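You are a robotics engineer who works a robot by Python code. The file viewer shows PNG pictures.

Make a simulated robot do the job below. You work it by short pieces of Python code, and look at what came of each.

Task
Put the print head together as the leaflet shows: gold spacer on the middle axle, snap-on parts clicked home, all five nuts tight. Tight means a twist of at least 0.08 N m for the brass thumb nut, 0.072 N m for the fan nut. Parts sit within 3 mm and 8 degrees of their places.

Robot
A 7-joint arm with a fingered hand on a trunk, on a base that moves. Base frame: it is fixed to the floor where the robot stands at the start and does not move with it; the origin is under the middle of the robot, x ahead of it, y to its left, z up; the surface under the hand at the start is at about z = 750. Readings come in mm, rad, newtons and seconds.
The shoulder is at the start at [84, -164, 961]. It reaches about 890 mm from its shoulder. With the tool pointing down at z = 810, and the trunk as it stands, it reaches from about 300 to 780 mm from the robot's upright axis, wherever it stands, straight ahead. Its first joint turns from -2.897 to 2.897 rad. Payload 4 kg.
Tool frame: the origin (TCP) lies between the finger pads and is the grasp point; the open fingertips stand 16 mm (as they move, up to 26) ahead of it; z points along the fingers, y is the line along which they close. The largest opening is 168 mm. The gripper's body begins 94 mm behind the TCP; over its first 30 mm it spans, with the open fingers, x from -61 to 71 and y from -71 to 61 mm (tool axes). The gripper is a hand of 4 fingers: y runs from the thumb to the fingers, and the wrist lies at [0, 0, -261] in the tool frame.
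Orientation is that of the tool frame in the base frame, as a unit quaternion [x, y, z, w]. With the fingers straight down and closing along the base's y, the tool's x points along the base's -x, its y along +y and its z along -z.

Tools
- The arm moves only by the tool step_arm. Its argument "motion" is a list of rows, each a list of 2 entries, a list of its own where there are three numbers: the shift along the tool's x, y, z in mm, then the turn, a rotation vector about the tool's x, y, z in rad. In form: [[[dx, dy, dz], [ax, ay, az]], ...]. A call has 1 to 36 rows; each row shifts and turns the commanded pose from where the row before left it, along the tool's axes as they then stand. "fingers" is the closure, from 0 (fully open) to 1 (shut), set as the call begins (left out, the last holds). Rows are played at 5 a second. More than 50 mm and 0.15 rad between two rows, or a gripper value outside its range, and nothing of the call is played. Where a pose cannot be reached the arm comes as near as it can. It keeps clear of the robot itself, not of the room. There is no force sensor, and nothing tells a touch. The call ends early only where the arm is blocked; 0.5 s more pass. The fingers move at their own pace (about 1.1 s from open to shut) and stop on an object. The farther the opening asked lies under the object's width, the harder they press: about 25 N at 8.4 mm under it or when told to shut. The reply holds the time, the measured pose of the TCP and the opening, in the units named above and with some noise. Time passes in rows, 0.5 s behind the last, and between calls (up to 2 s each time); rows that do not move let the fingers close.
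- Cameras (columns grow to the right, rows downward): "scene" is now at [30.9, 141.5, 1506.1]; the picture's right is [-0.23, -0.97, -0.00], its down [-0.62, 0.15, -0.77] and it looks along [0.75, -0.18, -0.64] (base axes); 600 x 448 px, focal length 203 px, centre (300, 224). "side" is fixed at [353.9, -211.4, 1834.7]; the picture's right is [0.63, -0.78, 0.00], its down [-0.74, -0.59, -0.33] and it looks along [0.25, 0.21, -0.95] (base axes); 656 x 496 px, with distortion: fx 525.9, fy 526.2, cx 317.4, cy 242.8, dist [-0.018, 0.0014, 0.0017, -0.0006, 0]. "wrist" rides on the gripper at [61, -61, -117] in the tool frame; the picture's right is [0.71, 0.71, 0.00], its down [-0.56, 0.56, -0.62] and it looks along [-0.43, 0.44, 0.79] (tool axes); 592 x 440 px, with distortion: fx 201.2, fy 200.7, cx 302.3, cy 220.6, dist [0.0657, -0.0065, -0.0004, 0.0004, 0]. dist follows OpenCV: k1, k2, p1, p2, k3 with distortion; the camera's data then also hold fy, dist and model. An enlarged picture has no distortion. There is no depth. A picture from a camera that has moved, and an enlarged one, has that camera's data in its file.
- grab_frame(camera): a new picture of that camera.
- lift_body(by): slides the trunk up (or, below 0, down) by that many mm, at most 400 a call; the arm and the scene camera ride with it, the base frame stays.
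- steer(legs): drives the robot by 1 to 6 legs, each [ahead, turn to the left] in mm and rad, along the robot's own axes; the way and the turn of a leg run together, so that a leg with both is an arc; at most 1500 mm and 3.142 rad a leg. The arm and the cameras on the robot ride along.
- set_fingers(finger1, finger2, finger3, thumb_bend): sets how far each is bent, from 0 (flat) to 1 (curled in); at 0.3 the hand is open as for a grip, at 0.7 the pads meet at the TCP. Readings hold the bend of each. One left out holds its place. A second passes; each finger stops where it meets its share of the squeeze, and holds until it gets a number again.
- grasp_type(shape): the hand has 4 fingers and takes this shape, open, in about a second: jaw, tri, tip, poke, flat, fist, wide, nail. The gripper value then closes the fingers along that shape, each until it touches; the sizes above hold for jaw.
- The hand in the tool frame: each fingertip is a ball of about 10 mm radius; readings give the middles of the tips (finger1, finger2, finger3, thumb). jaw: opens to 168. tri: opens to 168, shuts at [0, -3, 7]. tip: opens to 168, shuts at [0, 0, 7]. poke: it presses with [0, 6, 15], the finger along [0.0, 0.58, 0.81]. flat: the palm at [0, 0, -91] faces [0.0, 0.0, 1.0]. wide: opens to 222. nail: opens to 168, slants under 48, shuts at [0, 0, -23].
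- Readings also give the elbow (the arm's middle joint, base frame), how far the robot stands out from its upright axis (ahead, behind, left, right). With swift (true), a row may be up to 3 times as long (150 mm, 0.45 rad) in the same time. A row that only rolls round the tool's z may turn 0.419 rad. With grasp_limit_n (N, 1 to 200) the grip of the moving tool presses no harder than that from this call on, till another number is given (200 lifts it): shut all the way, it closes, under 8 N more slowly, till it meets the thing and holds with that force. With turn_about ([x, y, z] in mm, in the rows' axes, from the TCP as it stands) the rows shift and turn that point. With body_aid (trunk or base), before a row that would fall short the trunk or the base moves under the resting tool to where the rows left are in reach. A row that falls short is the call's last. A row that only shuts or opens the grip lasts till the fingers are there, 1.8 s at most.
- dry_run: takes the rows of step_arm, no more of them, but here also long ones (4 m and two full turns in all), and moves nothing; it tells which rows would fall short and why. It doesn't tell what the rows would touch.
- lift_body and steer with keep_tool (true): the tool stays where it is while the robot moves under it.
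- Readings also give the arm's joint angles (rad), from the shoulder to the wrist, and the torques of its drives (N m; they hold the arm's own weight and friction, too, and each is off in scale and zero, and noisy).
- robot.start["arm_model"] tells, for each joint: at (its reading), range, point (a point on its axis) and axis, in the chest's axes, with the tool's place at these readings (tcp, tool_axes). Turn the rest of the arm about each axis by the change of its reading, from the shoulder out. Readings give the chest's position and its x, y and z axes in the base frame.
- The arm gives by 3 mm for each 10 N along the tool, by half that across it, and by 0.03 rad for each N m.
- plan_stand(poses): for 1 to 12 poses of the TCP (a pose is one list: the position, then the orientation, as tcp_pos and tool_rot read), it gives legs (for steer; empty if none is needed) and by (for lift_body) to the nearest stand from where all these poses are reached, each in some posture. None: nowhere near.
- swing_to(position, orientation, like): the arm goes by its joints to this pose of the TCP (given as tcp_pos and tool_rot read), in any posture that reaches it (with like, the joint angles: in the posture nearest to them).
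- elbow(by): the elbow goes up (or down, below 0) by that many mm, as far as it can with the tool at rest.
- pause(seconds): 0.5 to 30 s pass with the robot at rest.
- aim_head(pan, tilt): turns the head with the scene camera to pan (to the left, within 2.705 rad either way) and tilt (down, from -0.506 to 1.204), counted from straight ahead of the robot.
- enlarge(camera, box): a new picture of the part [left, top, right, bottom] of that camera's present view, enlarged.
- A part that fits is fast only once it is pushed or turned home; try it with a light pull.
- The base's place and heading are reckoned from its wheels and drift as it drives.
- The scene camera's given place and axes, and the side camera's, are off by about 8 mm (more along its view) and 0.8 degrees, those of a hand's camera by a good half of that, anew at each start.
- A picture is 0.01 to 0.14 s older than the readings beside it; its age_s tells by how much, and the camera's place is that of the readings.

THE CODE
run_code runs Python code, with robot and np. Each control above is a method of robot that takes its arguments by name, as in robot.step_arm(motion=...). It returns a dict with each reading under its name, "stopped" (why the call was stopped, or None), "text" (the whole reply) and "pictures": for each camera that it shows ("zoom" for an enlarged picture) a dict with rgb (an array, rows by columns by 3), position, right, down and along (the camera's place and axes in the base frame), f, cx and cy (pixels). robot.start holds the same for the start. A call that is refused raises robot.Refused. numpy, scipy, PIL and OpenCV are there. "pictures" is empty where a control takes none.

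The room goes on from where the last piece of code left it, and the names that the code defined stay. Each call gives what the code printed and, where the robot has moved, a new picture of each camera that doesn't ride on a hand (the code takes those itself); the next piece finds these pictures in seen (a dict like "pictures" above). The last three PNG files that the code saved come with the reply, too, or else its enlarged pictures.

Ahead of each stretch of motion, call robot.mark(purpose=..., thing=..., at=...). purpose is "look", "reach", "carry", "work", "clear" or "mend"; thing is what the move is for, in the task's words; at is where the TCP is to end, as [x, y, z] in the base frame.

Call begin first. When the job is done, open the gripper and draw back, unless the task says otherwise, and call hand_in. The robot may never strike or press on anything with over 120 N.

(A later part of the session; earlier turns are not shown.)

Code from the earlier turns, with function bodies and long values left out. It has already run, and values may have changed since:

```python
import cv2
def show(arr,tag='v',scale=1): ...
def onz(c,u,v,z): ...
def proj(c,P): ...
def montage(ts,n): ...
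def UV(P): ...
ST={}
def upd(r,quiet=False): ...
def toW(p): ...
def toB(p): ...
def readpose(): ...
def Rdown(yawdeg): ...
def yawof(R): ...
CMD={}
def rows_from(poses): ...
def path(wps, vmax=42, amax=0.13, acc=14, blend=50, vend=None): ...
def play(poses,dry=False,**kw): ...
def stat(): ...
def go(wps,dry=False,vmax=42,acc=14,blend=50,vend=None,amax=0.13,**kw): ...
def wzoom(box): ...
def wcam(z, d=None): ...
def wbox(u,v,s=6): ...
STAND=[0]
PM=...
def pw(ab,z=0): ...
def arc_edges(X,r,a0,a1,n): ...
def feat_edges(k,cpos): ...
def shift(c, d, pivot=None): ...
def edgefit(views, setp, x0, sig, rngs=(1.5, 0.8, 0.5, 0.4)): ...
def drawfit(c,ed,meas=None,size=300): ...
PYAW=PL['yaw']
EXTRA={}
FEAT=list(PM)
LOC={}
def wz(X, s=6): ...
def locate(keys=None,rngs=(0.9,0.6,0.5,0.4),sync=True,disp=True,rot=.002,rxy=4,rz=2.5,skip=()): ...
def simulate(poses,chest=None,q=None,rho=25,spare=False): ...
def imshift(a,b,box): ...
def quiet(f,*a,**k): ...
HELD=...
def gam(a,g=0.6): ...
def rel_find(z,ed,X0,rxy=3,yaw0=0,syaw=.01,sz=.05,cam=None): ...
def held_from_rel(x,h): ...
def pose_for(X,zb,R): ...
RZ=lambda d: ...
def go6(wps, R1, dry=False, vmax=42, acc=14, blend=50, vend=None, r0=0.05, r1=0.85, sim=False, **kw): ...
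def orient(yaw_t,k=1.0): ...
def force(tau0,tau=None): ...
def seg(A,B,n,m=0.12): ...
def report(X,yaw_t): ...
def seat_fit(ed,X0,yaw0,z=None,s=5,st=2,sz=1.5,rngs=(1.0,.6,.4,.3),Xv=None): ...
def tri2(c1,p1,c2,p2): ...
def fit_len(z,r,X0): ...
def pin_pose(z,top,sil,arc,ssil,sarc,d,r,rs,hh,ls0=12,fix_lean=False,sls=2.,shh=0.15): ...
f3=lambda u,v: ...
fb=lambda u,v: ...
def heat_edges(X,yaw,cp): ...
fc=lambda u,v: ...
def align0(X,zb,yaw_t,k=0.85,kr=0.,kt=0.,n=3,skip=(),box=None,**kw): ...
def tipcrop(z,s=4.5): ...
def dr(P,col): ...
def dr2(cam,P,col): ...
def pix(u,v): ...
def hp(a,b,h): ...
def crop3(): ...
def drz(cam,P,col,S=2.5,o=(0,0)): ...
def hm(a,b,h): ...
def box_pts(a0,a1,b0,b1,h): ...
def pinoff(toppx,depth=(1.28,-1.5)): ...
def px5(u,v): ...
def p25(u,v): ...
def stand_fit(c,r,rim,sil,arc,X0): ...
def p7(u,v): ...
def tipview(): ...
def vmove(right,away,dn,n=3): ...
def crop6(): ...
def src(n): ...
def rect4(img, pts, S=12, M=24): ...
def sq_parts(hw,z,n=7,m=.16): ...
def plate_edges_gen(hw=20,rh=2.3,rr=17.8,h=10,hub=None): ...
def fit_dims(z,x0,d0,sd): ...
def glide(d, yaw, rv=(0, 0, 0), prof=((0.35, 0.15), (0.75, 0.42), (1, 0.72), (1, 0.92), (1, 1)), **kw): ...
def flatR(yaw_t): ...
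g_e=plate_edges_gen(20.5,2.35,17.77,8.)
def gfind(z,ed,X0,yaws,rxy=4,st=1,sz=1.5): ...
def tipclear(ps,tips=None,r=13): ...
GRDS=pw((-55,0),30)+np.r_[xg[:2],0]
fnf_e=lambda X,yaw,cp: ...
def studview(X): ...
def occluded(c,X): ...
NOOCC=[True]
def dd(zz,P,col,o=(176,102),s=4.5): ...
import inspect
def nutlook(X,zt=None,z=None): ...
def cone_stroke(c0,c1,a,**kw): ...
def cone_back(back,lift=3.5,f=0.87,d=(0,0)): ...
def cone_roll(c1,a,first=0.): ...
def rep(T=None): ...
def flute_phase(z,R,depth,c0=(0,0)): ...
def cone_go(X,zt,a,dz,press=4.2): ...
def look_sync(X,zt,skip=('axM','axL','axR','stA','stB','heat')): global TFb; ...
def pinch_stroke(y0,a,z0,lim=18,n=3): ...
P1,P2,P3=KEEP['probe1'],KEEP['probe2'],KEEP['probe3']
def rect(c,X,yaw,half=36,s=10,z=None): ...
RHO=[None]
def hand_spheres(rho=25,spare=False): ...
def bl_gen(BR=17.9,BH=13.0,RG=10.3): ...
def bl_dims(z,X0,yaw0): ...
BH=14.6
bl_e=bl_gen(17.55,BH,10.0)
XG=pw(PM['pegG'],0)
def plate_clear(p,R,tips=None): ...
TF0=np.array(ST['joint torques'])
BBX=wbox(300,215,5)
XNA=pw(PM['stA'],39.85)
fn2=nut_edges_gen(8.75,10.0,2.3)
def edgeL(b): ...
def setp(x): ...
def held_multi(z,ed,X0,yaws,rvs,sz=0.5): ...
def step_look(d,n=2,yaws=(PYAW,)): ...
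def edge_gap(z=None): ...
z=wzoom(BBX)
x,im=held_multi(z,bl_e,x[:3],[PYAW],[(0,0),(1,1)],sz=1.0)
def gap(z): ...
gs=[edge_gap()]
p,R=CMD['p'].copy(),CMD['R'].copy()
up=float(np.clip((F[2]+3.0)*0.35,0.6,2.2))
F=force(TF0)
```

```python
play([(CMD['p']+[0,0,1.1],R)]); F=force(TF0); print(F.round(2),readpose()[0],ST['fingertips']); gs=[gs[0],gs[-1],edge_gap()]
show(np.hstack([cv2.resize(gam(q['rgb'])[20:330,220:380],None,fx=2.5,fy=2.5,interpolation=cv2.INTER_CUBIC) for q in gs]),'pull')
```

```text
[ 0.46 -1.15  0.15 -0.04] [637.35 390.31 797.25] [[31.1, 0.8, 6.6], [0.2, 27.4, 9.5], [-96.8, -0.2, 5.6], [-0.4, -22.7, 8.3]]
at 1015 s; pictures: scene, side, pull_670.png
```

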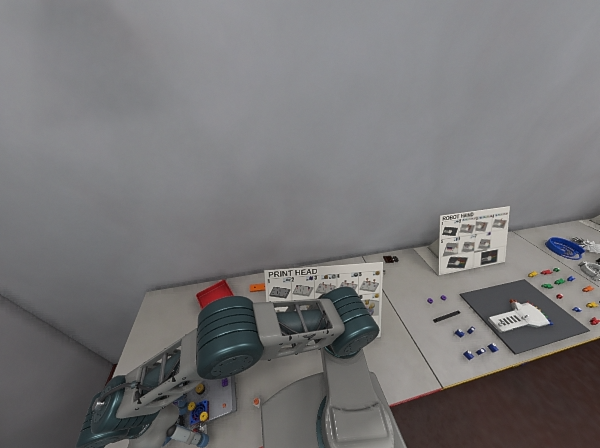

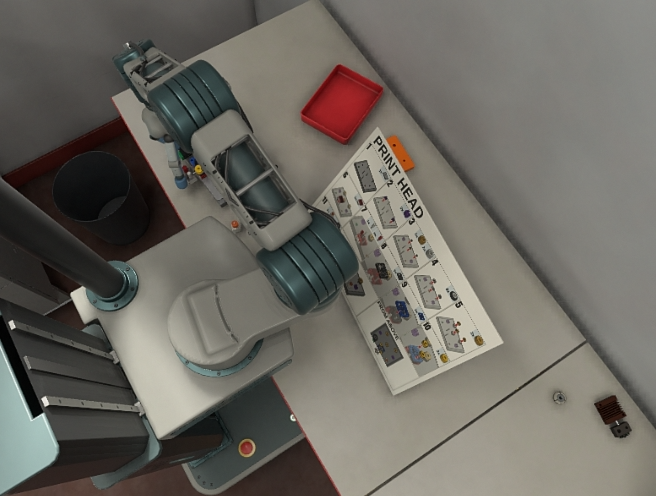

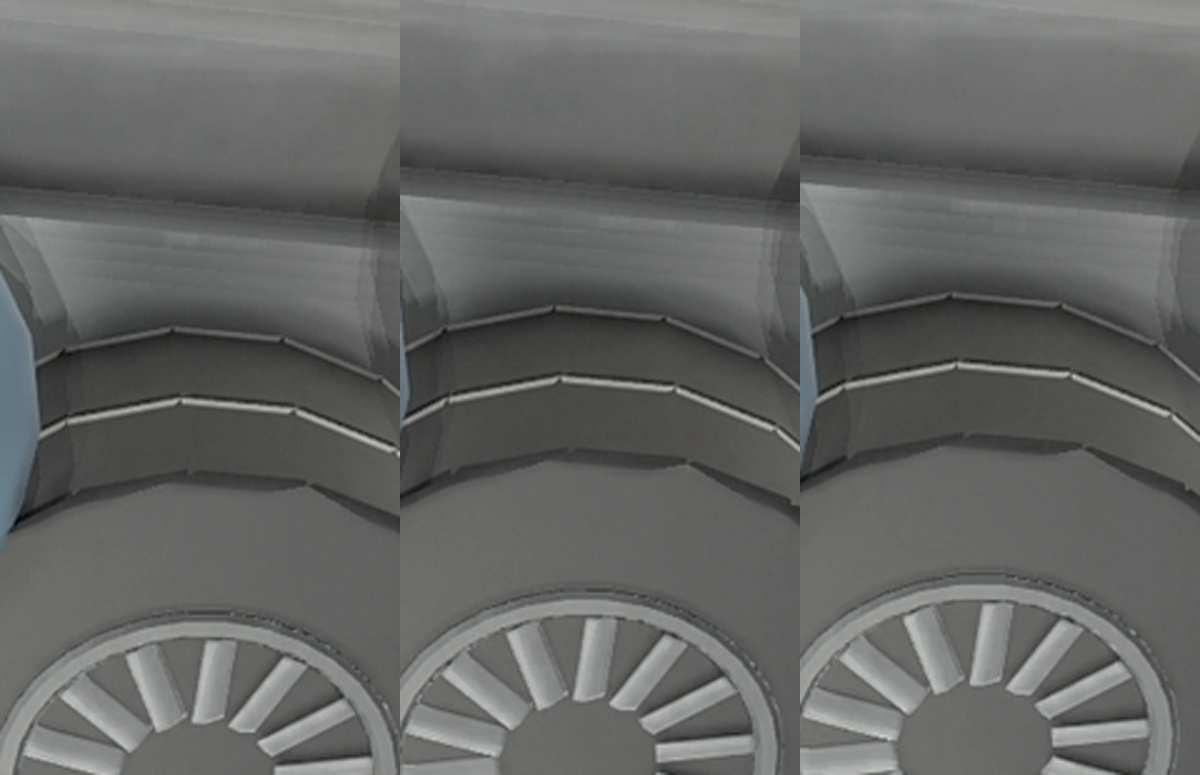

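```python
def pr_gen(hw=9.0,hb=20.,rc=7.0,hc=32.,hp=39.,rp=1.7):
    # X: middle of the cap's top
    def ed(X,yaw,cp):
        Rz=RZ(yaw); c=Rz.T@(cp-X); a=np.arctan2(c[1],c[0]); O=np.zeros(3); parts=[]; Ms=[]
        def add(q,m=True): parts.append(q); Ms.append(np.full(len(q[0]),m) if np.isscalar(m) or isinstance(m,(bool,np.bool_)) else m)
        add(arc_edges(O-[0,0,.7],rc,a+1.6,a+2*np.pi-1.6,16))
        add(arc_edges(O-[0,0,hc-hb-.1],rc,a-1.2,a+1.2,12))
        add(arc_edges(O+[0,0,hp-hc-.3],rp,a+1.5,a+2*np.pi-1.5,7))
        for s_ in (1,-1):
            t=a+s_*np.arccos(min(1,rc/np.hypot(*c[:2]))); q=rc*np.array([np.cos(t),np.sin(t),0]); add(seg(q-[0,0,1.5],q-[0,0,hc-hb-1],5))
        for n_ in ((1,0),(-1,0),(0,1),(0,-1)):
            n=np.array([*n_,0.]); t=np.array([-n[1],n[0],0]); front=c@n>hw+12
            add(seg(n*hw-t*(hw-2.5)-[0,0,hc-.3],n*hw+t*(hw-2.5)-[0,0,hc-.3],7,m=0),bool(front))
            q=seg(n*(hw-(.3 if front else 0))-t*(hw-2.5)-[0,0,hc-hb+.3],n*(hw-(.3 if front else 0))+t*(hw-2.5)-[0,0,hc-hb+.3],7,m=0)
            # hidden by the cap?
            hid=np.zeros(7,bool)
            for zz in np.linspace(-(hc-hb)+.5,0,8):
                k=(zz-q[0][:,2])/(c[2]-q[0][:,2]); hid|=np.linalg.norm((q[0]+(c-q[0])*k[:,None])[:,:2],axis=1)<rc+.8
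            add(q,~hid)
        return X+np.concatenate([q[0] for q in parts])@Rz.T,np.concatenate([q[1] for q in parts])@Rz.T,np.concatenate(Ms)
    return ed
print('corner',tri2(P2,(1020-592,503-444),P3,(1397-1184,630-444)))
for c_,pts in ((P2,((842-592,593-444),(822-592,738-444),(700-592,742-444),(713-592,597-444))),(P3,((1405-1184,620-444),(1533-1184,693-444),(1505-1184,772-444),(1500-1184,586-444),(1602-1184,650-444)))):
    print([ (onz(c_,*q,769.8)[:2].round(1).tolist(),onz(c_,*q,749.8)[:2].round(1).tolist()) for q in pts])
best=None
for yw in range(-45,45,10):
    st_={}
    def setp(x): st_['x']=x
    e=lambda cp: pr_gen(*st_['x'][3:9])(np.r_[st_['x'][:2],st_['x'][9]+st_['x'][6]],st_['x'][2],cp)
    x,s,meas=edgefit([((lambda x,c=c_:c),e,False) for c_ in (P2,P3)],setp,np.array([562.2,183.4,yw,9,20,7,32,39,1.7,749.8]),np.array([.5,.5,5,.5,1,.5,1,.5,.3,.5]),rngs=(1.6,1.2,.9,.6,.4))
    n=sum(m[2].sum() for m in meas); rms=np.sqrt(np.mean(s.fun[10:]**2)); print(yw,x.round(1),n,round(rms,2))
    if best is None or n-25*rms>best[0]: best=(n-25*rms,x.copy(),montage([drawfit(c_,e,m,700) for c_,m in zip((P2,P3),meas)],2))
show(gam(best[2]),'probe'); XP=best[1]
```

```text
corner (array([554.52, 165.65, 754.79]), np.float64(3.1861965351437758))
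[([572.2, 185.7], [560.7, 177.0]), ([561.3, 194.2], [548.6, 186.3]), ([573.3, 201.8], [562.0, 194.8]), ([584.3, 193.4], [574.1, 185.5])]
[([551.0, 181.0], [554.3, 165.9]), ([562.6, 194.0], [567.1, 180.2]), ([573.4, 183.7], [579.1, 168.8]), ([548.1, 196.9], [551.1, 183.4]), ([557.8, 207.0], [561.8, 194.6])]
-45 [562.2 183.3 -40.4   9.1  21.    6.9  33.   39.1   1.4 749.8] 147 1.15
-35 [562.2 183.3 -40.3   9.1  20.9   6.9  33.   39.1   1.4 749.8] 146 1.15
-25 [562.2 183.3 -40.3   9.1  21.    6.9  33.   39.2   1.4 749.8] 146 1.14
-15 [562.2 183.4 -29.6   9.3  22.3   6.9  34.3  40.4   1.4 748.5] 140 1.23
-5 [562.2 183.3  -1.    8.7  22.9   6.9  34.1  40.3   1.4 748.6] 129 1.11
5 [562.2 183.4   5.5   8.6  21.6   6.9  33.2  39.4   1.4 749.5] 135 1.24
15 [562.2 183.3  13.1   9.   22.7   6.9  34.1  40.2   1.4 748.6] 131 1.17
25 [562.2 183.4  35.8   9.5  21.3   6.9  32.8  39.    1.4 749.9] 131 1.18
35 [562.2 183.3  49.5   9.1  21.    6.9  33.   39.2   1.4 749.7] 146 1.14
at 1015 s; pictures: probe_671.png
```

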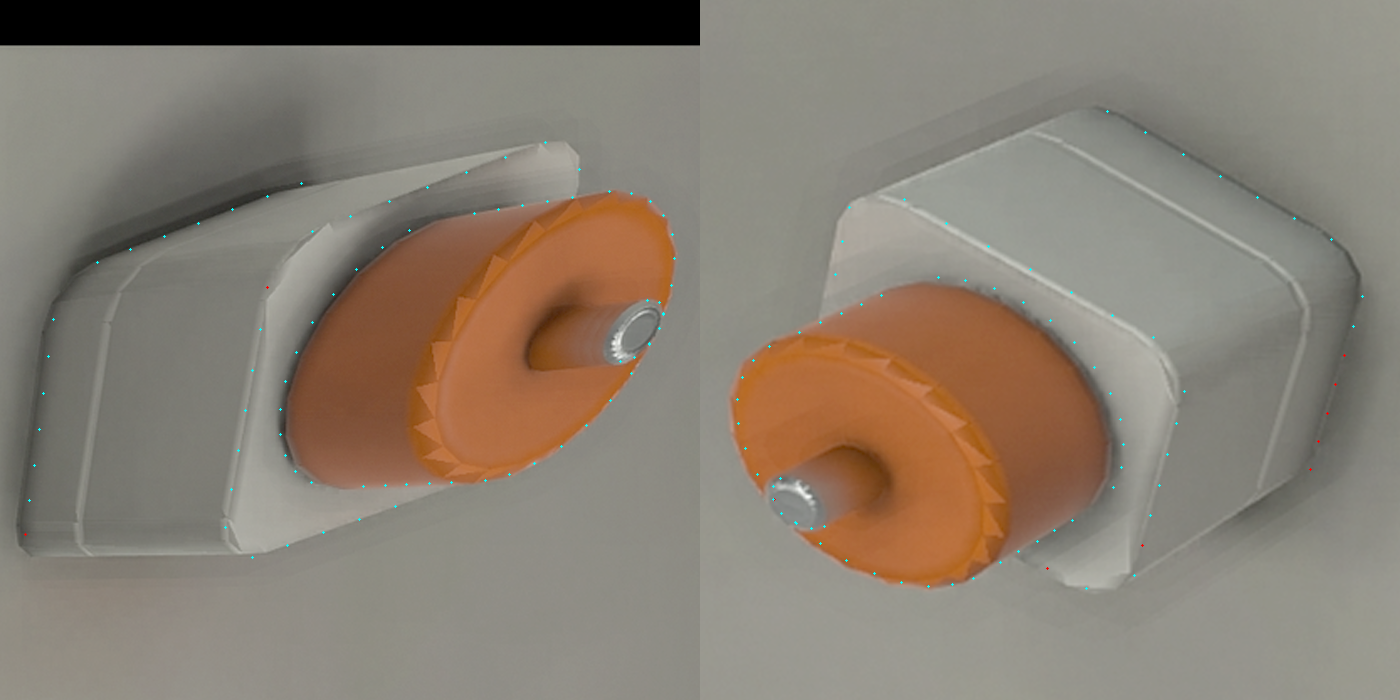

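```python
robot.mark(purpose='clear',thing='blower',at=list(toB(CMD['p']+[0,0,50])))
upd(robot.set_fingers(finger2=0.595,thumb_bend=0.595)); print(ST['fingertips'],ST['bend'],force(TF0).round(2))
if min(abs(ST['fingertips'][1][1]),abs(ST['fingertips'][3][1]))<27.5: upd(robot.pause(seconds=0.6)); print(ST['fingertips'],ST['bend'],force(TF0).round(2))
assert ST['fingertips'][1][1]-ST['fingertips'][3][1]>57
p,R=CMD['p'].copy(),CMD['R'].copy()
play([(p+[0,0,d_],R) for d_ in (3,9,19,32,42,47)]); stat()
quiet(locate,sync=False,disp=False,skip=tuple(k for k in FEAT+list(EXTRA) if k not in ('ynB','edgeL','clipR'))); print(LOC['p'],LOC['rms'])
xs,im=seat_fit(bl_e,pw(PM['pegG'],BH),PYAW,s=6); w=robot.grab_frame(camera='wrist')['pictures']['wrist']; z3=wzoom(wbox(300,200,3)); show(montage([gam(z3['rgb']),gam(im)],2))
# room for the probe's grip
pr_e=pr_gen(9.0,22.,6.95,33.,39.2,1.5); XO=pw(PM['pegO'],0)
for yw in (PYAW+90,PYAW+75,PYAW+65):
    print(yw); plate_clear(XO+[0,0,33+4.2],Rdown(yw),tips=[[17,0,6.5],[0,17,6.5],[-17,0,6.5],[0,-17,6.5]])
```

```text
[[31.1, 0.8, 6.6], [0.4, 29.4, 11.0], [-96.8, -0.2, 5.6], [-0.3, -36.2, 8.2]] [0.6, 0.6, 0.27, 0.59] [ 0.17 -0.43  0.53 -0.04]
t 1017.5 read-cmd [3.29 1.   1.84] [-0.06  0.27  0.11] cmd [634.75 389.97 842.1 ] -51.8 w 29.6 tips [-0.1, 32.2, 7.2] [0.3, -32.7, 6.7] 
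 q [0.15, -1.847, 0.887, 1.302, 0.106, 1.016, 2.178] tau [-0.73, 0.01, -15.28, -5.28, 0.19, 0.14, 0.02] chest z 1103.2
[635.69 389.26 841.93] 0.8205347376975574
seat offset [-0.13  0.65  0.94  0.04 -0.16 -0.54] n 67 rms 0.93
75.92055026311647
finger 1 tip [-77.  -63.   30.2] bottom 20.2 nearest nutB 26.4
finger 2 tip [-57.  -43.   30.2] bottom 20.2 nearest nutB -0.0
finger 3 tip [-37.  -63.   30.2] bottom 20.2 nearest clipR 16.9
finger 4 tip [-57.  -83.   30.2] bottom 20.2 nearest clipR 36.6
60.92055026311646
finger 1 tip [-76.3 -57.8  30.2] bottom 20.2 nearest nutB 20.8
finger 2 tip [-51.8 -43.7  30.2] bottom 20.2 nearest stack 5.8
finger 3 tip [-37.7 -68.2  30.2] bottom 20.2 nearest clipR 17.6
finger 4 tip [-62.2 -82.3  30.2] bottom 20.2 nearest clipR 41.5
50.92055026311646
finger 1 tip [-75.1 -54.5  30.2] bottom 20.2 nearest nutB 15.8
finger 2 tip [-48.5 -44.9  30.2] bottom 20.2 nearest stack 7.2
finger 3 tip [-38.9 -71.5  30.2] bottom 20.2 nearest clipR 18.7
finger 4 tip [-65.5 -81.1  30.2] bottom 20.2 nearest nutB 44.4
at 1018 s; pictures: scene, side, loc_672.png, v_673.png
```

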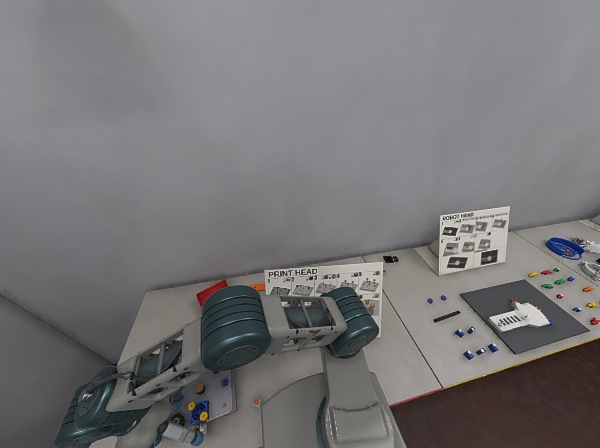

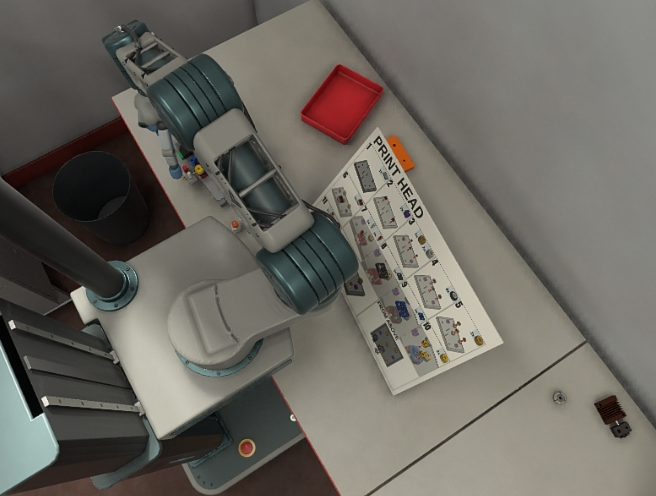

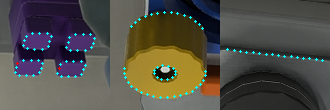

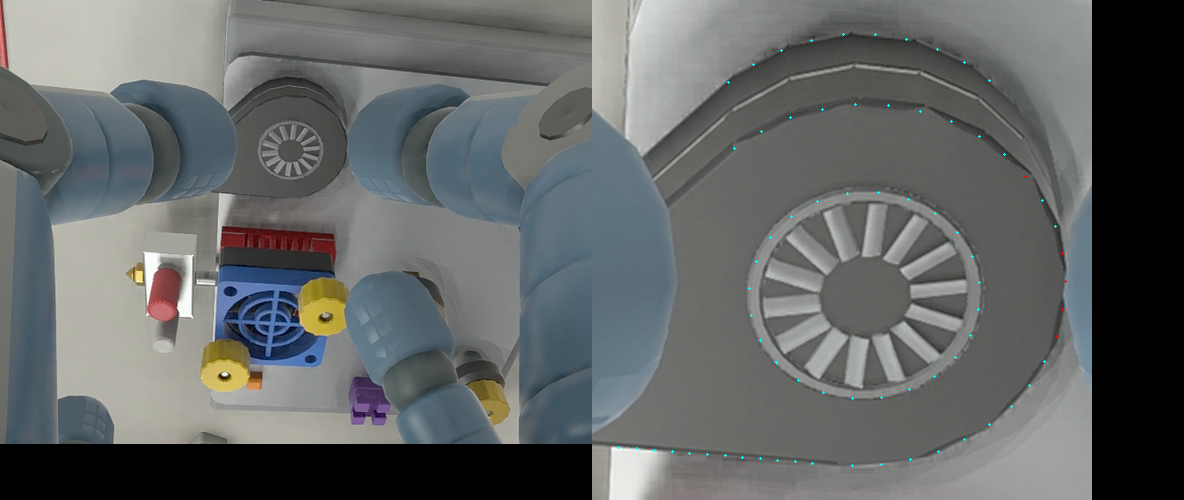

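```python
PC=np.array([562.2,183.3,782.8]); YPK=-40.4-15+90; RHO[0]=None
robot.mark(purpose='reach',thing='probe',at=list(toB(np.r_[PC[:2],787.])))
CMD['p']=readpose()[0].copy()
ps=go6([CMD['p']+[0,-8,28],np.array([612,290,880.])],Rdown(YPK),dry=True,vmax=30,acc=10,blend=25,r0=0.08,r1=1.0)
t=robot.dry_run(motion=rows_from(ps))['text']; assert t.startswith('every')
play(ps); upd(robot.grasp_type(shape='jaw')); print(ST['fingertips'])
p0,Ra=readpose(); Rc=CMD['R'].copy(); off=CMD['p']-p0
r=upd(robot.steer(legs=[[-133,0]],keep_tool=True)); STAND[0]+=1; print(r['stopped'])
p1,Rb=readpose(); CMD['p']=p1.copy(); CMD['R']=RZ(yawof(Rb)-yawof(Ra))@Rc; print('base',ST['robot x, y, heading'],UV(toW(np.r_[ST['robot x, y, heading'][:2],0])),p1-p0); stat()
ps=path([(np.r_[PC[:2]+[6,12],868],YPK),(np.r_[PC[:2],828],YPK)],vmax=36,acc=12,blend=30,vend=6)
test=ps+[(np.r_[PC[:2],786],Rdown(YPK)),(np.r_[PC[:2],850],Rdown(YPK+10)),(XO+[0,0,80],Rdown(PYAW+75)),(XO+[0,0,32],Rdown(PYAW+75))]
print(robot.dry_run(motion=rows_from(test))['text']); simulate(test,rho=25)
```

```text
sim: end q [ 0.42 -2.03  0.54  1.77 -0.    0.83  0.67] err 0.0 min clearance (arm-leaf, arm-wall, hand-leaf, hand-wall) [270. 400. 183. 416.] at end [270. 400. 183. 421.]
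every row is in reach
fingertips at the last pose, as now bent (base frame): [[594.0, 320.0, 874.0], [638.0, 313.0, 874.0], [667.0, 215.0, 876.0], [584.0, 275.0, 874.0]]
[[91.6, 0.4, 7.9], [0.3, 91.5, 8.0], [-93.4, -0.6, 7.8], [0.2, -91.6, 7.6]]
None
base [186.7, 89.1, -0.331] [148.17 142.88] [-0.8  1.3  1.4]
t 1024.8 read-cmd [0. 0. 0.] [-0.05  0.04  0.35] cmd [610.36 291.1  881.35] 34.5 w 167.9 tips [-0.4, 93.2, 7.6] [-0.6, -93.3, 6.5] 
 q [0.487, -1.768, 0.635, 1.609, 0.0, 0.901, 0.339] tau [-0.1, -0.14, -13.86, -4.94, -0.07, 0.01, 0.05] chest z 1104.3
every row is in reach
fingertips at the last pose, as now bent (base frame): [[522.0, 315.0, 799.0], [648.0, 351.0, 799.0], [686.0, 224.0, 799.0], [558.0, 188.0, 800.0]]
sim: end q [ 0.53 -1.78  0.76  1.71  0.    0.67 -0.14] err 0.0 min clearance (arm-leaf, arm-wall, hand-leaf, hand-wall) [177. 406.  92. 411.] at end [215. 406. 151. 411.]
at 1025 s; pictures: scene, side
```

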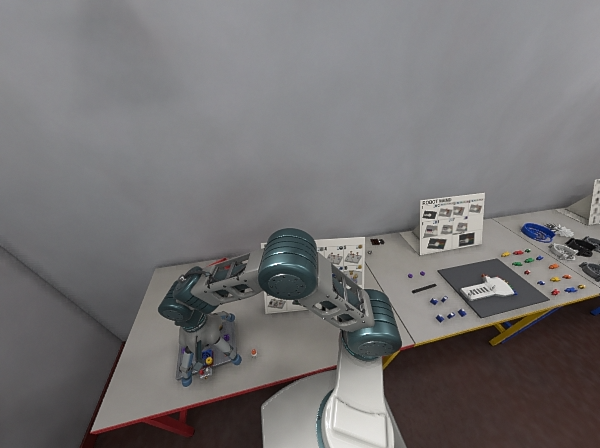

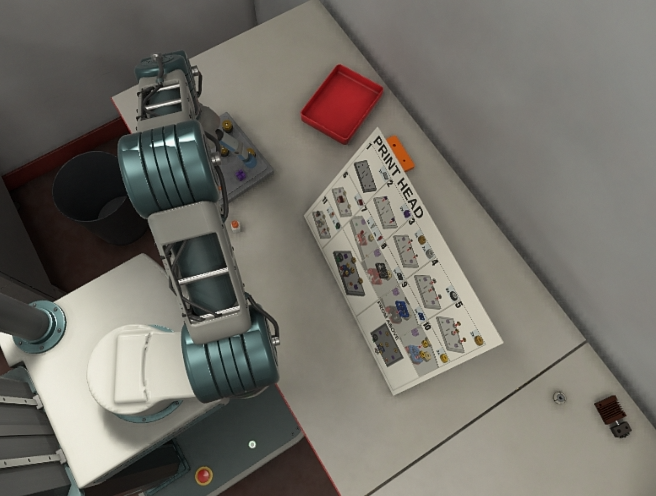

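```python
NOOCC[0]=False; LOC['bias']=np.array([-2.,0,1.])
locate(sync=False,disp=False,rxy=8,rz=3,skip=('axM','axL','axR','stA','stB','heat','pegG','edgeL'))
xs,im=seat_fit(bl_e,pw(PM['pegG'],BH),PYAW,s=6); zbl=wz(pw(PM['pegG'],6),6)
assert LOC['rms']<1.3 and np.abs(LOC['p']-CMD['p']).max()<10
CMD['p']=LOC['p'].copy()
go([(np.r_[PC[:2]+[6,12],868],YPK),(np.r_[PC[:2],822],YPK)],vmax=36,acc=12,blend=30,vend=6,fingers=0.835,grasp_limit_n=25); print(ST['fingertips'],readpose()[0])
z=wzoom(wbox(300,185,6)); rz=782.8-CMD['p'][2]
x,im2=rel_find(z,pr_e,[0,0,rz],rxy=5,yaw0=-40.4,syaw=3,sz=1.0); show(montage([gam(zbl['rgb']),gam(z['rgb']),gam(im2)],3))
```

```text
sight [608.84 290.46 879.66] yaw 34.53 tilt [ 0.18 -0.31] | -cmd [-1.52 -0.63 -1.69] -0.02 | -read [-1.52 -0.63 -1.69] 
   fix [-2.59  0.8  -1.23 -0.23 -0.24 -0.27] sd [0.2  0.28 0.23] {'pegO': 30, 'clipR': 48, 'nutM': 36, 'nutL': 36, 'nutR': 36, 'ynB': 46, 'ynA': 46} rms 0.85
seat offset [-2.29 -1.63  3.65 -1.27  0.23 -1.27] n 71 rms 0.53
t 1026.7 read-cmd [ 3.51 -1.3   2.04] [-0.05  0.04  0.29] cmd [562.2 183.3 822. ] 34.6 w 44.1 tips [0.1, 37.1, 6.7] [-0.1, -29.8, 6.5] 
 q [0.74, -1.906, 0.564, 1.995, 0.002, 0.586, 0.225] tau [0.11, -0.48, -12.04, -3.75, 0.04, -0.03, 0.0] chest z 1104.3
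[[33.8, 0.9, 7.6], [0.1, 37.1, 6.7], [-35.0, 0.9, 6.7], [-0.1, -29.8, 6.5]] [565.71 182.   824.04]
rel [ -2.24   2.11 -41.72 -39.36] along tool [ 3.01 -0.65 41.72] n 76 rms 1.09
at 1027 s; pictures: scene, side, loc_674.png, v_675.png
```

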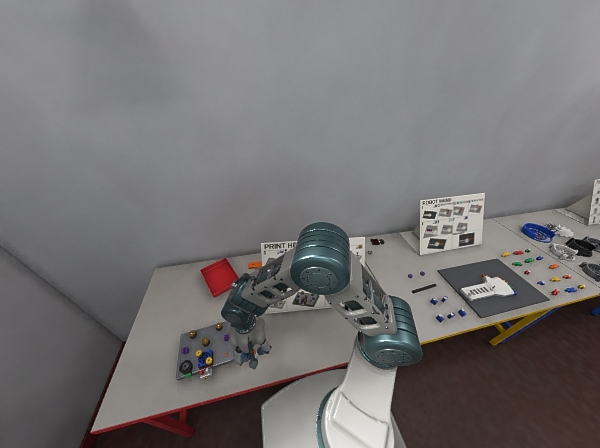

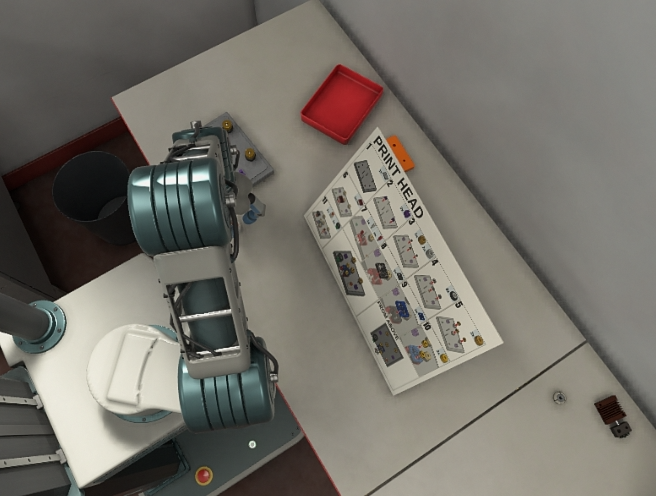

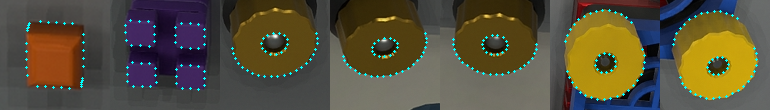

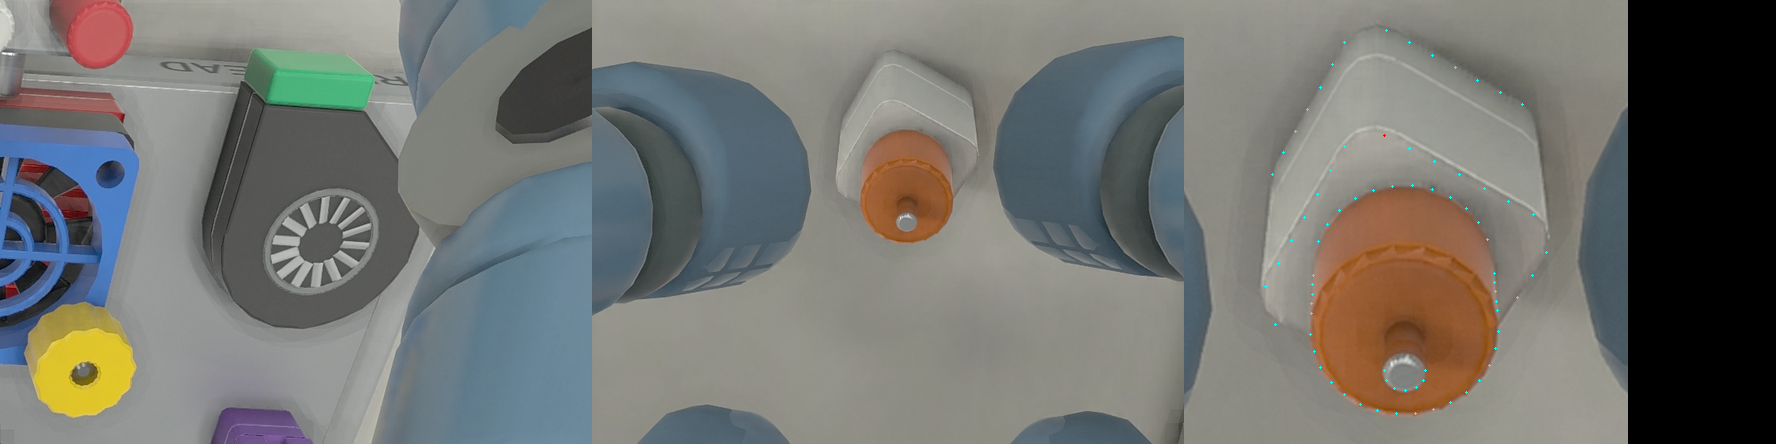

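```python
srcp=inspect.getsource(pr_gen).replace("q=seg(n*(hw-(.3 if front else 0))-t*(hw-2.5)-[0,0,hc-hb+.3],n*(hw-(.3 if front else 0))+t*(hw-2.5)-[0,0,hc-hb+.3],7,m=0)","q=seg(n*(hw-.15)-t*(hw-3)-[0,0,hc-hb+(1.0 if front else .5)],n*(hw-.15)+t*(hw-3)-[0,0,hc-hb+(1.0 if front else .5)],7,m=0)")
exec(srcp); pr_e=pr_gen(9.0,22.,6.95,33.,39.2,1.5)
x,im2=rel_find(z,pr_e,x[:3],rxy=0,yaw0=x[3],syaw=3,sz=1.0)
p=CMD['p'].copy(); R=CMD['R']; d=np.r_[x[0],x[1],-22.]
play([(p+[d[0]*a,d[1]*a,d[2]*b],R) for a,b in ((.35,.2),(.75,.5),(1,.8),(1,1))],fingers=0.835); stat(); print(ST['fingertips'],readpose()[0]); TF0=np.array(ST['joint torques'])
z=wzoom(wbox(300,200,6)); rz=749.8+33-readpose()[0][2]+0.8
x,im2=rel_find(z,pr_e,[0,0,rz],rxy=4,yaw0=x[3],syaw=3,sz=1.0); show(montage([gam(z['rgb']),gam(im2)],2))
```

```text
rel [ -2.05   2.08 -42.04 -40.54] along tool [ 2.88 -0.51 42.04] n 77 rms 0.74
t 1028.2 read-cmd [ 1.67 -0.87  1.24] [-0.05  0.04  0.29] cmd [560.15 185.38 800.  ] 34.6 w 27.0 tips [0.0, 23.2, 7.1] [-0.9, -24.0, 6.8] 
 q [0.747, -1.925, 0.632, 1.981, 0.002, 0.532, 0.237] tau [-0.03, 0.13, -11.93, -3.31, -0.06, 0.0, -0.02] chest z 1103.2
[[23.8, 0.1, 6.4], [0.0, 23.2, 7.1], [-24.1, 0.1, 6.5], [-0.9, -24.0, 6.8]] [561.81 184.51 801.24]
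rel [  0.55  -1.35 -18.81 -40.57] along tool [-1.42 -0.31 18.81] n 66 rms 0.71
at 1028 s; pictures: scene, side, v_676.png
```

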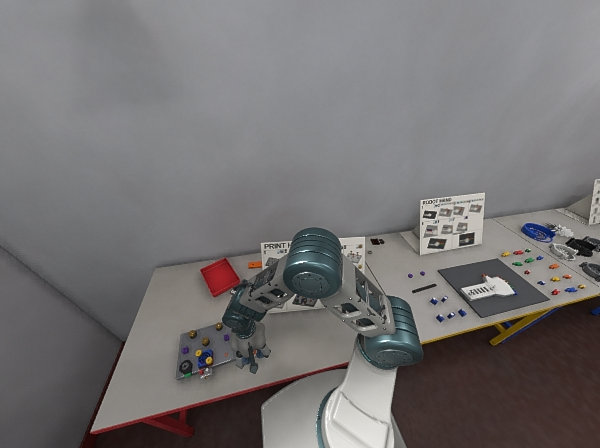

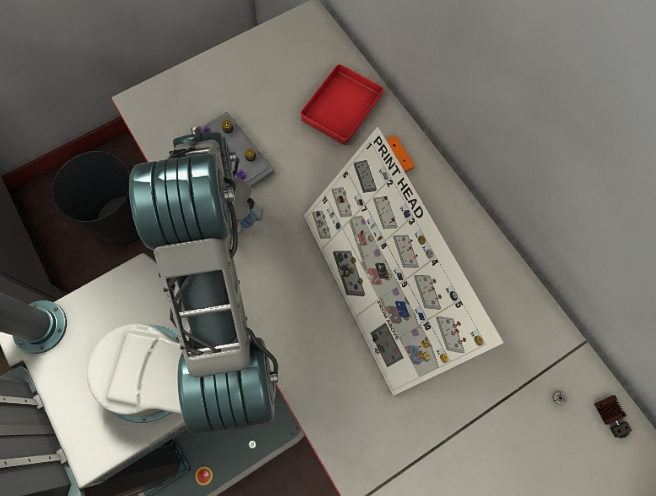

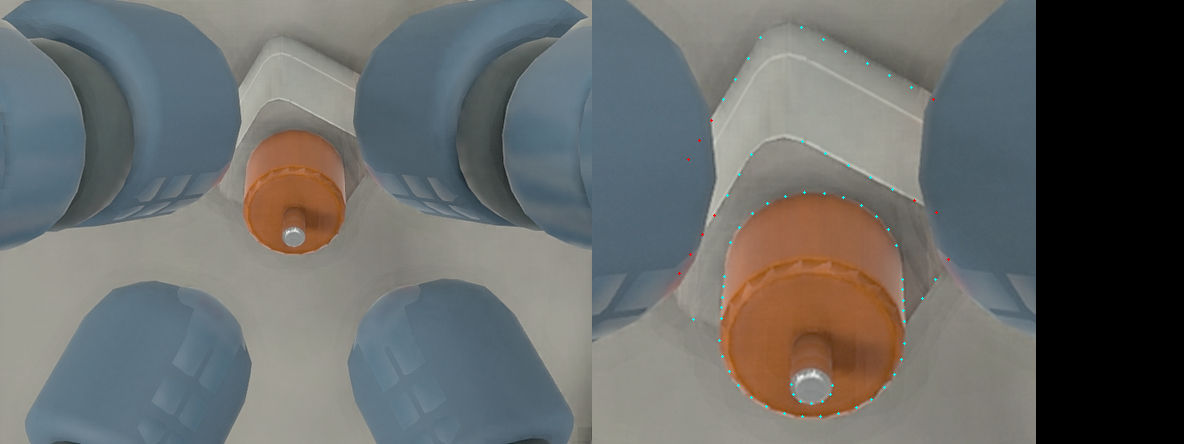

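```python
p=CMD['p'].copy(); R=CMD['R']; d=np.r_[x[0]*.9,x[1]*.9,-14.9]
play([(p+[d[0]*a,d[1]*a,d[2]*b],R) for a,b in ((.5,.35),(1,.72),(1,.92),(1,1))]); stat(); print(force(TF0).round(2),readpose()[0])
z=wzoom(wbox(300,210,6))
x,im2=rel_find(z,pr_e,[0,0,-3.9],rxy=3,yaw0=x[3],syaw=3,sz=1.0); show(montage([gam(z['rgb']),gam(im2)],2))
```

```text
t 1029.2 read-cmd [ 2.37 -0.74  1.44] [-0.05  0.04  0.29] cmd [560.65 184.17 785.1 ] 34.6 w 27.0 tips [0.0, 23.2, 7.1] [-0.9, -24.0, 6.8] 
 q [0.742, -1.918, 0.675, 1.977, 0.002, 0.494, 0.236] tau [-0.17, -0.33, -12.45, -3.17, 0.02, -0.03, 0.04] chest z 1103.3
[ 0.11  0.07 -0.82  0.06] [563.02 183.43 786.54]
rel [  0.06  -0.32  -3.7  -40.9 ] along tool [-0.3  -0.13  3.7 ] n 72 rms 0.7
at 1029 s; pictures: scene, side, v_677.png
```

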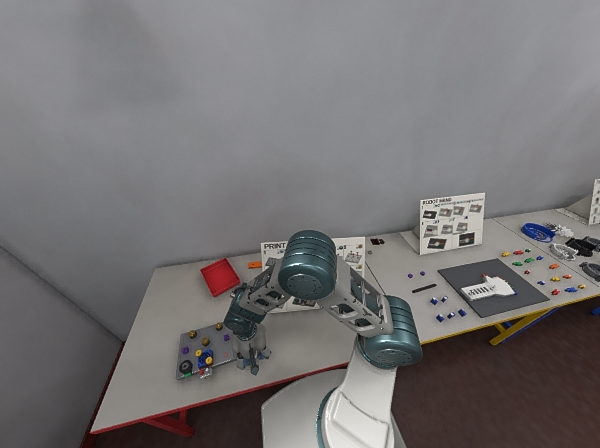

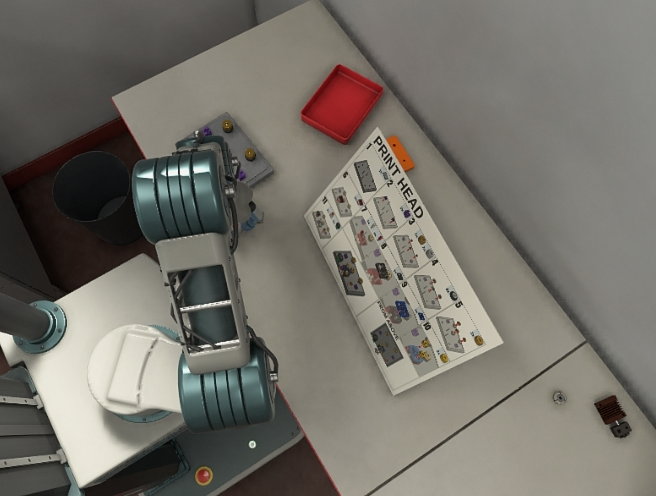

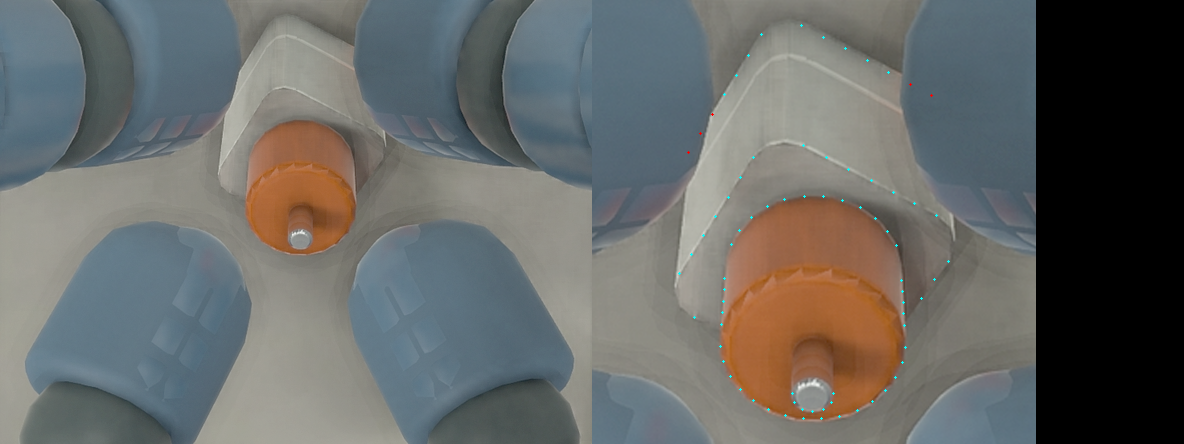

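```python
xpre=x.copy(); p,R=CMD['p']+[0,-0.1,0.2],CMD['R'].copy()
play([(p,R)]*7,fingers=1.0,grasp_limit_n=9); print(force(TF0).round(2),ST['fingertips'],ST['bend'],ST['grip_width'])
za=wzoom(wbox(300,205,6))
ok=min(np.hypot(t_[0],t_[1]) for t_ in ST['fingertips'])>11 and force(TF0)[2]<4
if ok:
    robot.mark(purpose='carry',thing='probe',at=list(toB(XO+[0,0,37])))
    play([(p+[0,0,d_],R) for d_ in (1,2.5,5,8)]); print(force(TF0).round(2),ST['fingertips'],ST['grip_width'])
zb=wzoom(wbox(300,205,6)); print(imshift(za,zb,(280,200,325,280))); show(montage([gam(za['rgb']),gam(zb['rgb'])],2))
```

```text
[ 0.04  0.06 -1.08  0.05] [[13.9, -0.3, 7.3], [-0.4, 14.8, 5.9], [-13.7, -0.2, 5.8], [-0.2, -13.7, 6.5]] [0.68, 0.67, 0.68, 0.68] 9.1
[ 0.2   0.26 -1.24  0.04] [[13.9, -0.3, 7.3], [-0.4, 14.8, 5.9], [-13.7, -0.2, 5.8], [-0.2, -13.7, 6.5]] 9.1
(array([0.01, 0.02], dtype=float32), 0.9977350234985352)
at 1033 s; pictures: scene, side, v_678.png
```

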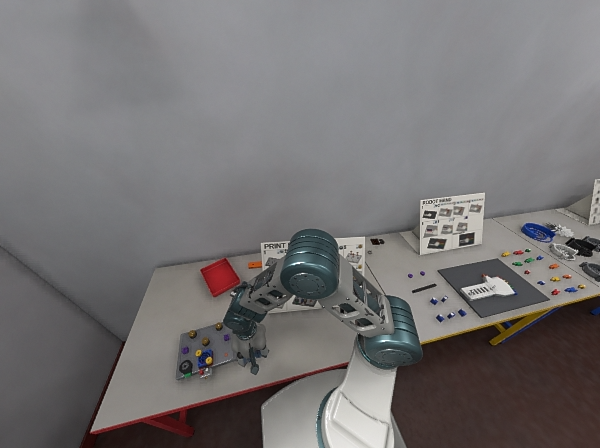

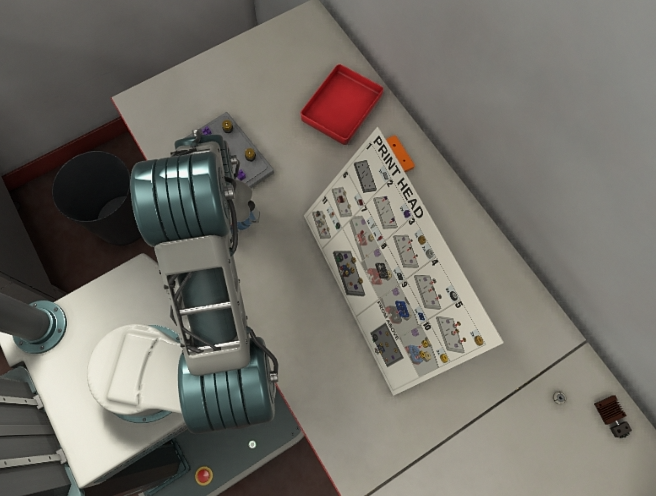

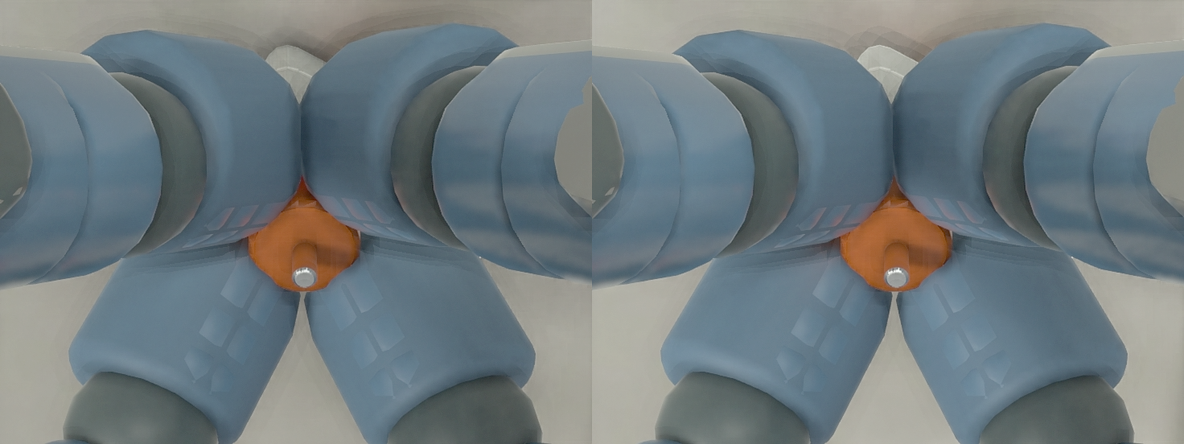

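```python
top=np.array([-0.77,0.74,3.4]); bot=np.array([-0.33,-0.24,36.4]); ax=(top-bot)/np.linalg.norm(top-bot)
xd=CMD['R'].T@np.array([np.cos(np.radians(-40.7)),np.sin(np.radians(-40.7)),0]); xd-=ax*(xd@ax); HELD.update(top=top,axis=ax,h=33.,xdir=xd/np.linalg.norm(xd),sz=.3)
RO=orient(PYAW); tp=pose_for(XO,XO[2]+16,RO); print(yawof(RO),np.degrees(RO[:2,2]),tp); plate_clear(pose_for(XO,XO[2],RO),RO)
ps=go6([CMD['p']+[0,2,42],np.r_[tp[:2]+[-3,-6],846],tp],RO,dry=True,vmax=26,acc=7,blend=25,vend=4,r0=0.2,r1=0.85)
t=robot.dry_run(motion=rows_from(ps))['text']; assert t.startswith('every')
play(ps); stat(); TF0=np.array(ST['joint torques'])
zc=wzoom(wbox(300,205,6)); BP=(280,200,325,295); print(imshift(zb,zc,BP))
SKO=('axM','axL','axR','stA','stB','heat','pegG','edgeL','pegO'); LOC['bias']=np.array([-2.6,0.8,-0.5])
locate(sync=False,disp=True,rxy=5,rz=3,skip=SKO); report(XO,PYAW)
w=robot.grab_frame(camera='wrist')['pictures']['wrist']; show(montage([gam(w['rgb']),gam(zc['rgb'])],2))
```

```text
61.246714735625815 [1.49 1.12] [602.75 266.33 826.17]
finger 1 tip [-74.2 -59.1  28.3] bottom 18.3 nearest nutB 21.8
finger 2 tip [-53.4 -46.2  30.5] bottom 20.5 nearest nutB 7.1
finger 3 tip [-41.7 -67.7  30.3] bottom 20.3 nearest clipR 20.6
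finger 4 tip [-62.1 -79.6  28.9] bottom 18.9 nearest clipR 40.8
sim: end q [ 0.54 -1.8   0.68  1.76  0.01  0.67 -0.15] err 0.0 min clearance (arm-leaf, arm-wall, hand-leaf, hand-wall) [186. 412. 100. 412.] at end [224. 412. 157. 412.]
every row is in reach
fingertips at the last pose, as now bent (base frame): [[592.0, 277.0, 821.0], [611.0, 284.0, 822.0], [616.0, 264.0, 821.0], [598.0, 259.0, 822.0]]
t 1034.9 read-cmd [ 1.85 -1.19  1.35] [-0.1   0.17 -0.01] cmd [602.75 266.33 826.17] 61.2 w 8.6 tips [-0.4, 14.8, 5.9] [-0.2, -13.7, 6.5] 
 q [0.564, -1.819, 0.702, 1.73, 0.007, 0.684, -0.15] tau [-0.01, -0.48, -13.82, -4.29, 0.07, -0.09, 0.04] chest z 1104.7
(array([-0.39,  0.15], dtype=float32), 0.7805196642875671)
sight [595.73 267.92 823.75] yaw 61.19 tilt [1.2  1.17] | -cmd [-7.02  1.59 -2.42] -0.06 | -read [-8.88  2.78 -3.77] 
   fix [-7.47  2.4  -1.2  -0.01  0.01  0.01] sd [0.57 0.44 0.63] {'clipR': 11, 'nutM': 6} rms 1.23
off [-7.21  1.61 13.58] yaw -0.05 lean [ 0.3 -0. ] rms 1.23 F [0. 0. 0. 0.] in hand [-0.77  0.74  3.4 ]
at 1035 s; pictures: scene, side, loc_679.png, v_680.png
```

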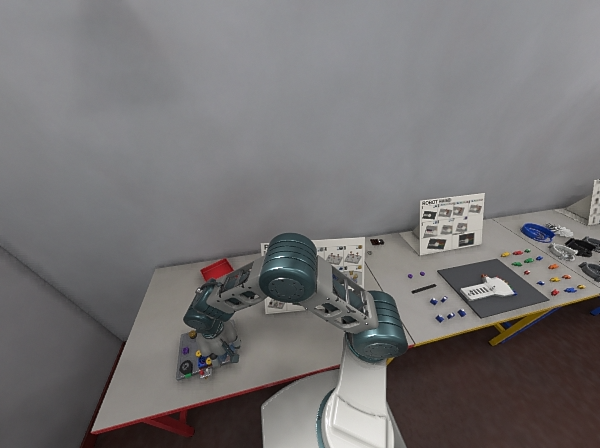

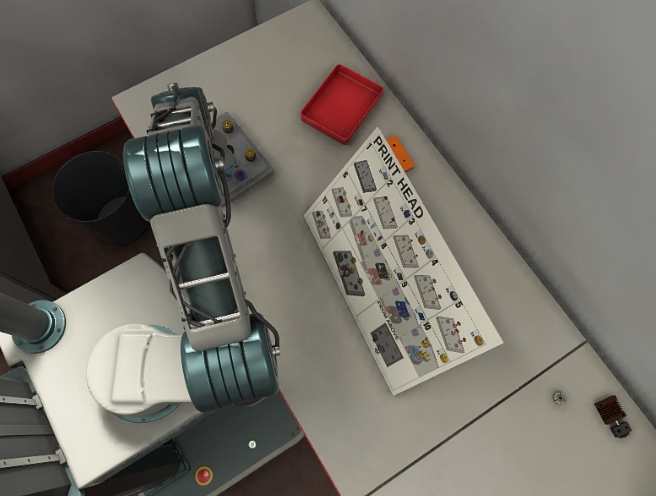

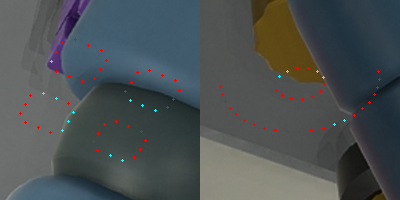

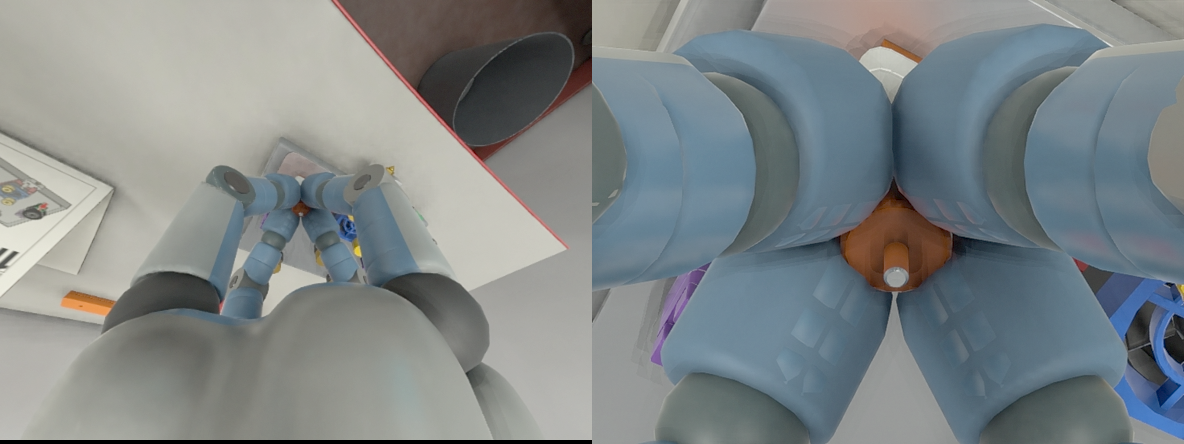

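```python
def edgeF(a,b0,b1,n=14,z=-0.1):
    P,T=seg(pw((a,b0),z),pw((a,b1),z),n,m=0); return P,T,np.ones(len(P),bool)
def edgeR(b,a0,a1,n=14,z=-0.1):
    P,T=seg(pw((a0,b),z),pw((a1,b),z),n,m=0); return P,T,np.ones(len(P),bool)
st_={}
def setp(x): st_['x']=x
for a0 in (-76.3,-77.3):
    xe,s_,meas=edgefit([((lambda x:zbl),lambda cp:edgeF(st_['x'][0],24,40),False)],setp,np.array([a0]),np.array([1.]),rngs=(.4,.3,.25)); print(xe,meas[0][2].sum())
im0=drawfit(zbl,lambda cp:edgeF(xe[0],24,40),meas[0],444)
fix0=np.array([-2.6,0.8,-0.5]); zz=shift(wcam(wzoom(wbox(305,172,6))),fix0); z2=shift(wcam(wzoom(wbox(345,235,6))),fix0)
def overlay(zz,items,s=2):
    im=cv2.resize(gam(zz['rgb']),None,fx=s,fy=s,interpolation=cv2.INTER_CUBIC).copy()
    for P_,col in items:
        for u,v in proj(zz,P_): cv2.circle(im,(int((u+.5)*s),int((v+.5)*s)),2,col,-1)
    return im
items=[(edgeF(-77,-76,-30,20)[0],(255,0,0)),(edgeR(-84.8,-70,-30,20)[0],(255,0,0)),(feat_edges('pegO',zz['position'])[0],(0,255,255)),(edgeR(-95,-75,-30,20,-4)[0],(0,255,0)),(g_e(GRDS,PYAW,zz['position'])[0],(255,255,0)),(fn2(XNA,0,zz['position'])[0],(255,0,255))]
show(overlay(zz,items),'edge'); show(np.hstack([overlay(z2,items),cv2.resize(gam(im0),(888,888))[:,200:800]]),'edge')
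```

```text
[-76.99] 14
[-76.99] 14
at 1035 s; pictures: edge_681.png, edge_682.png
```

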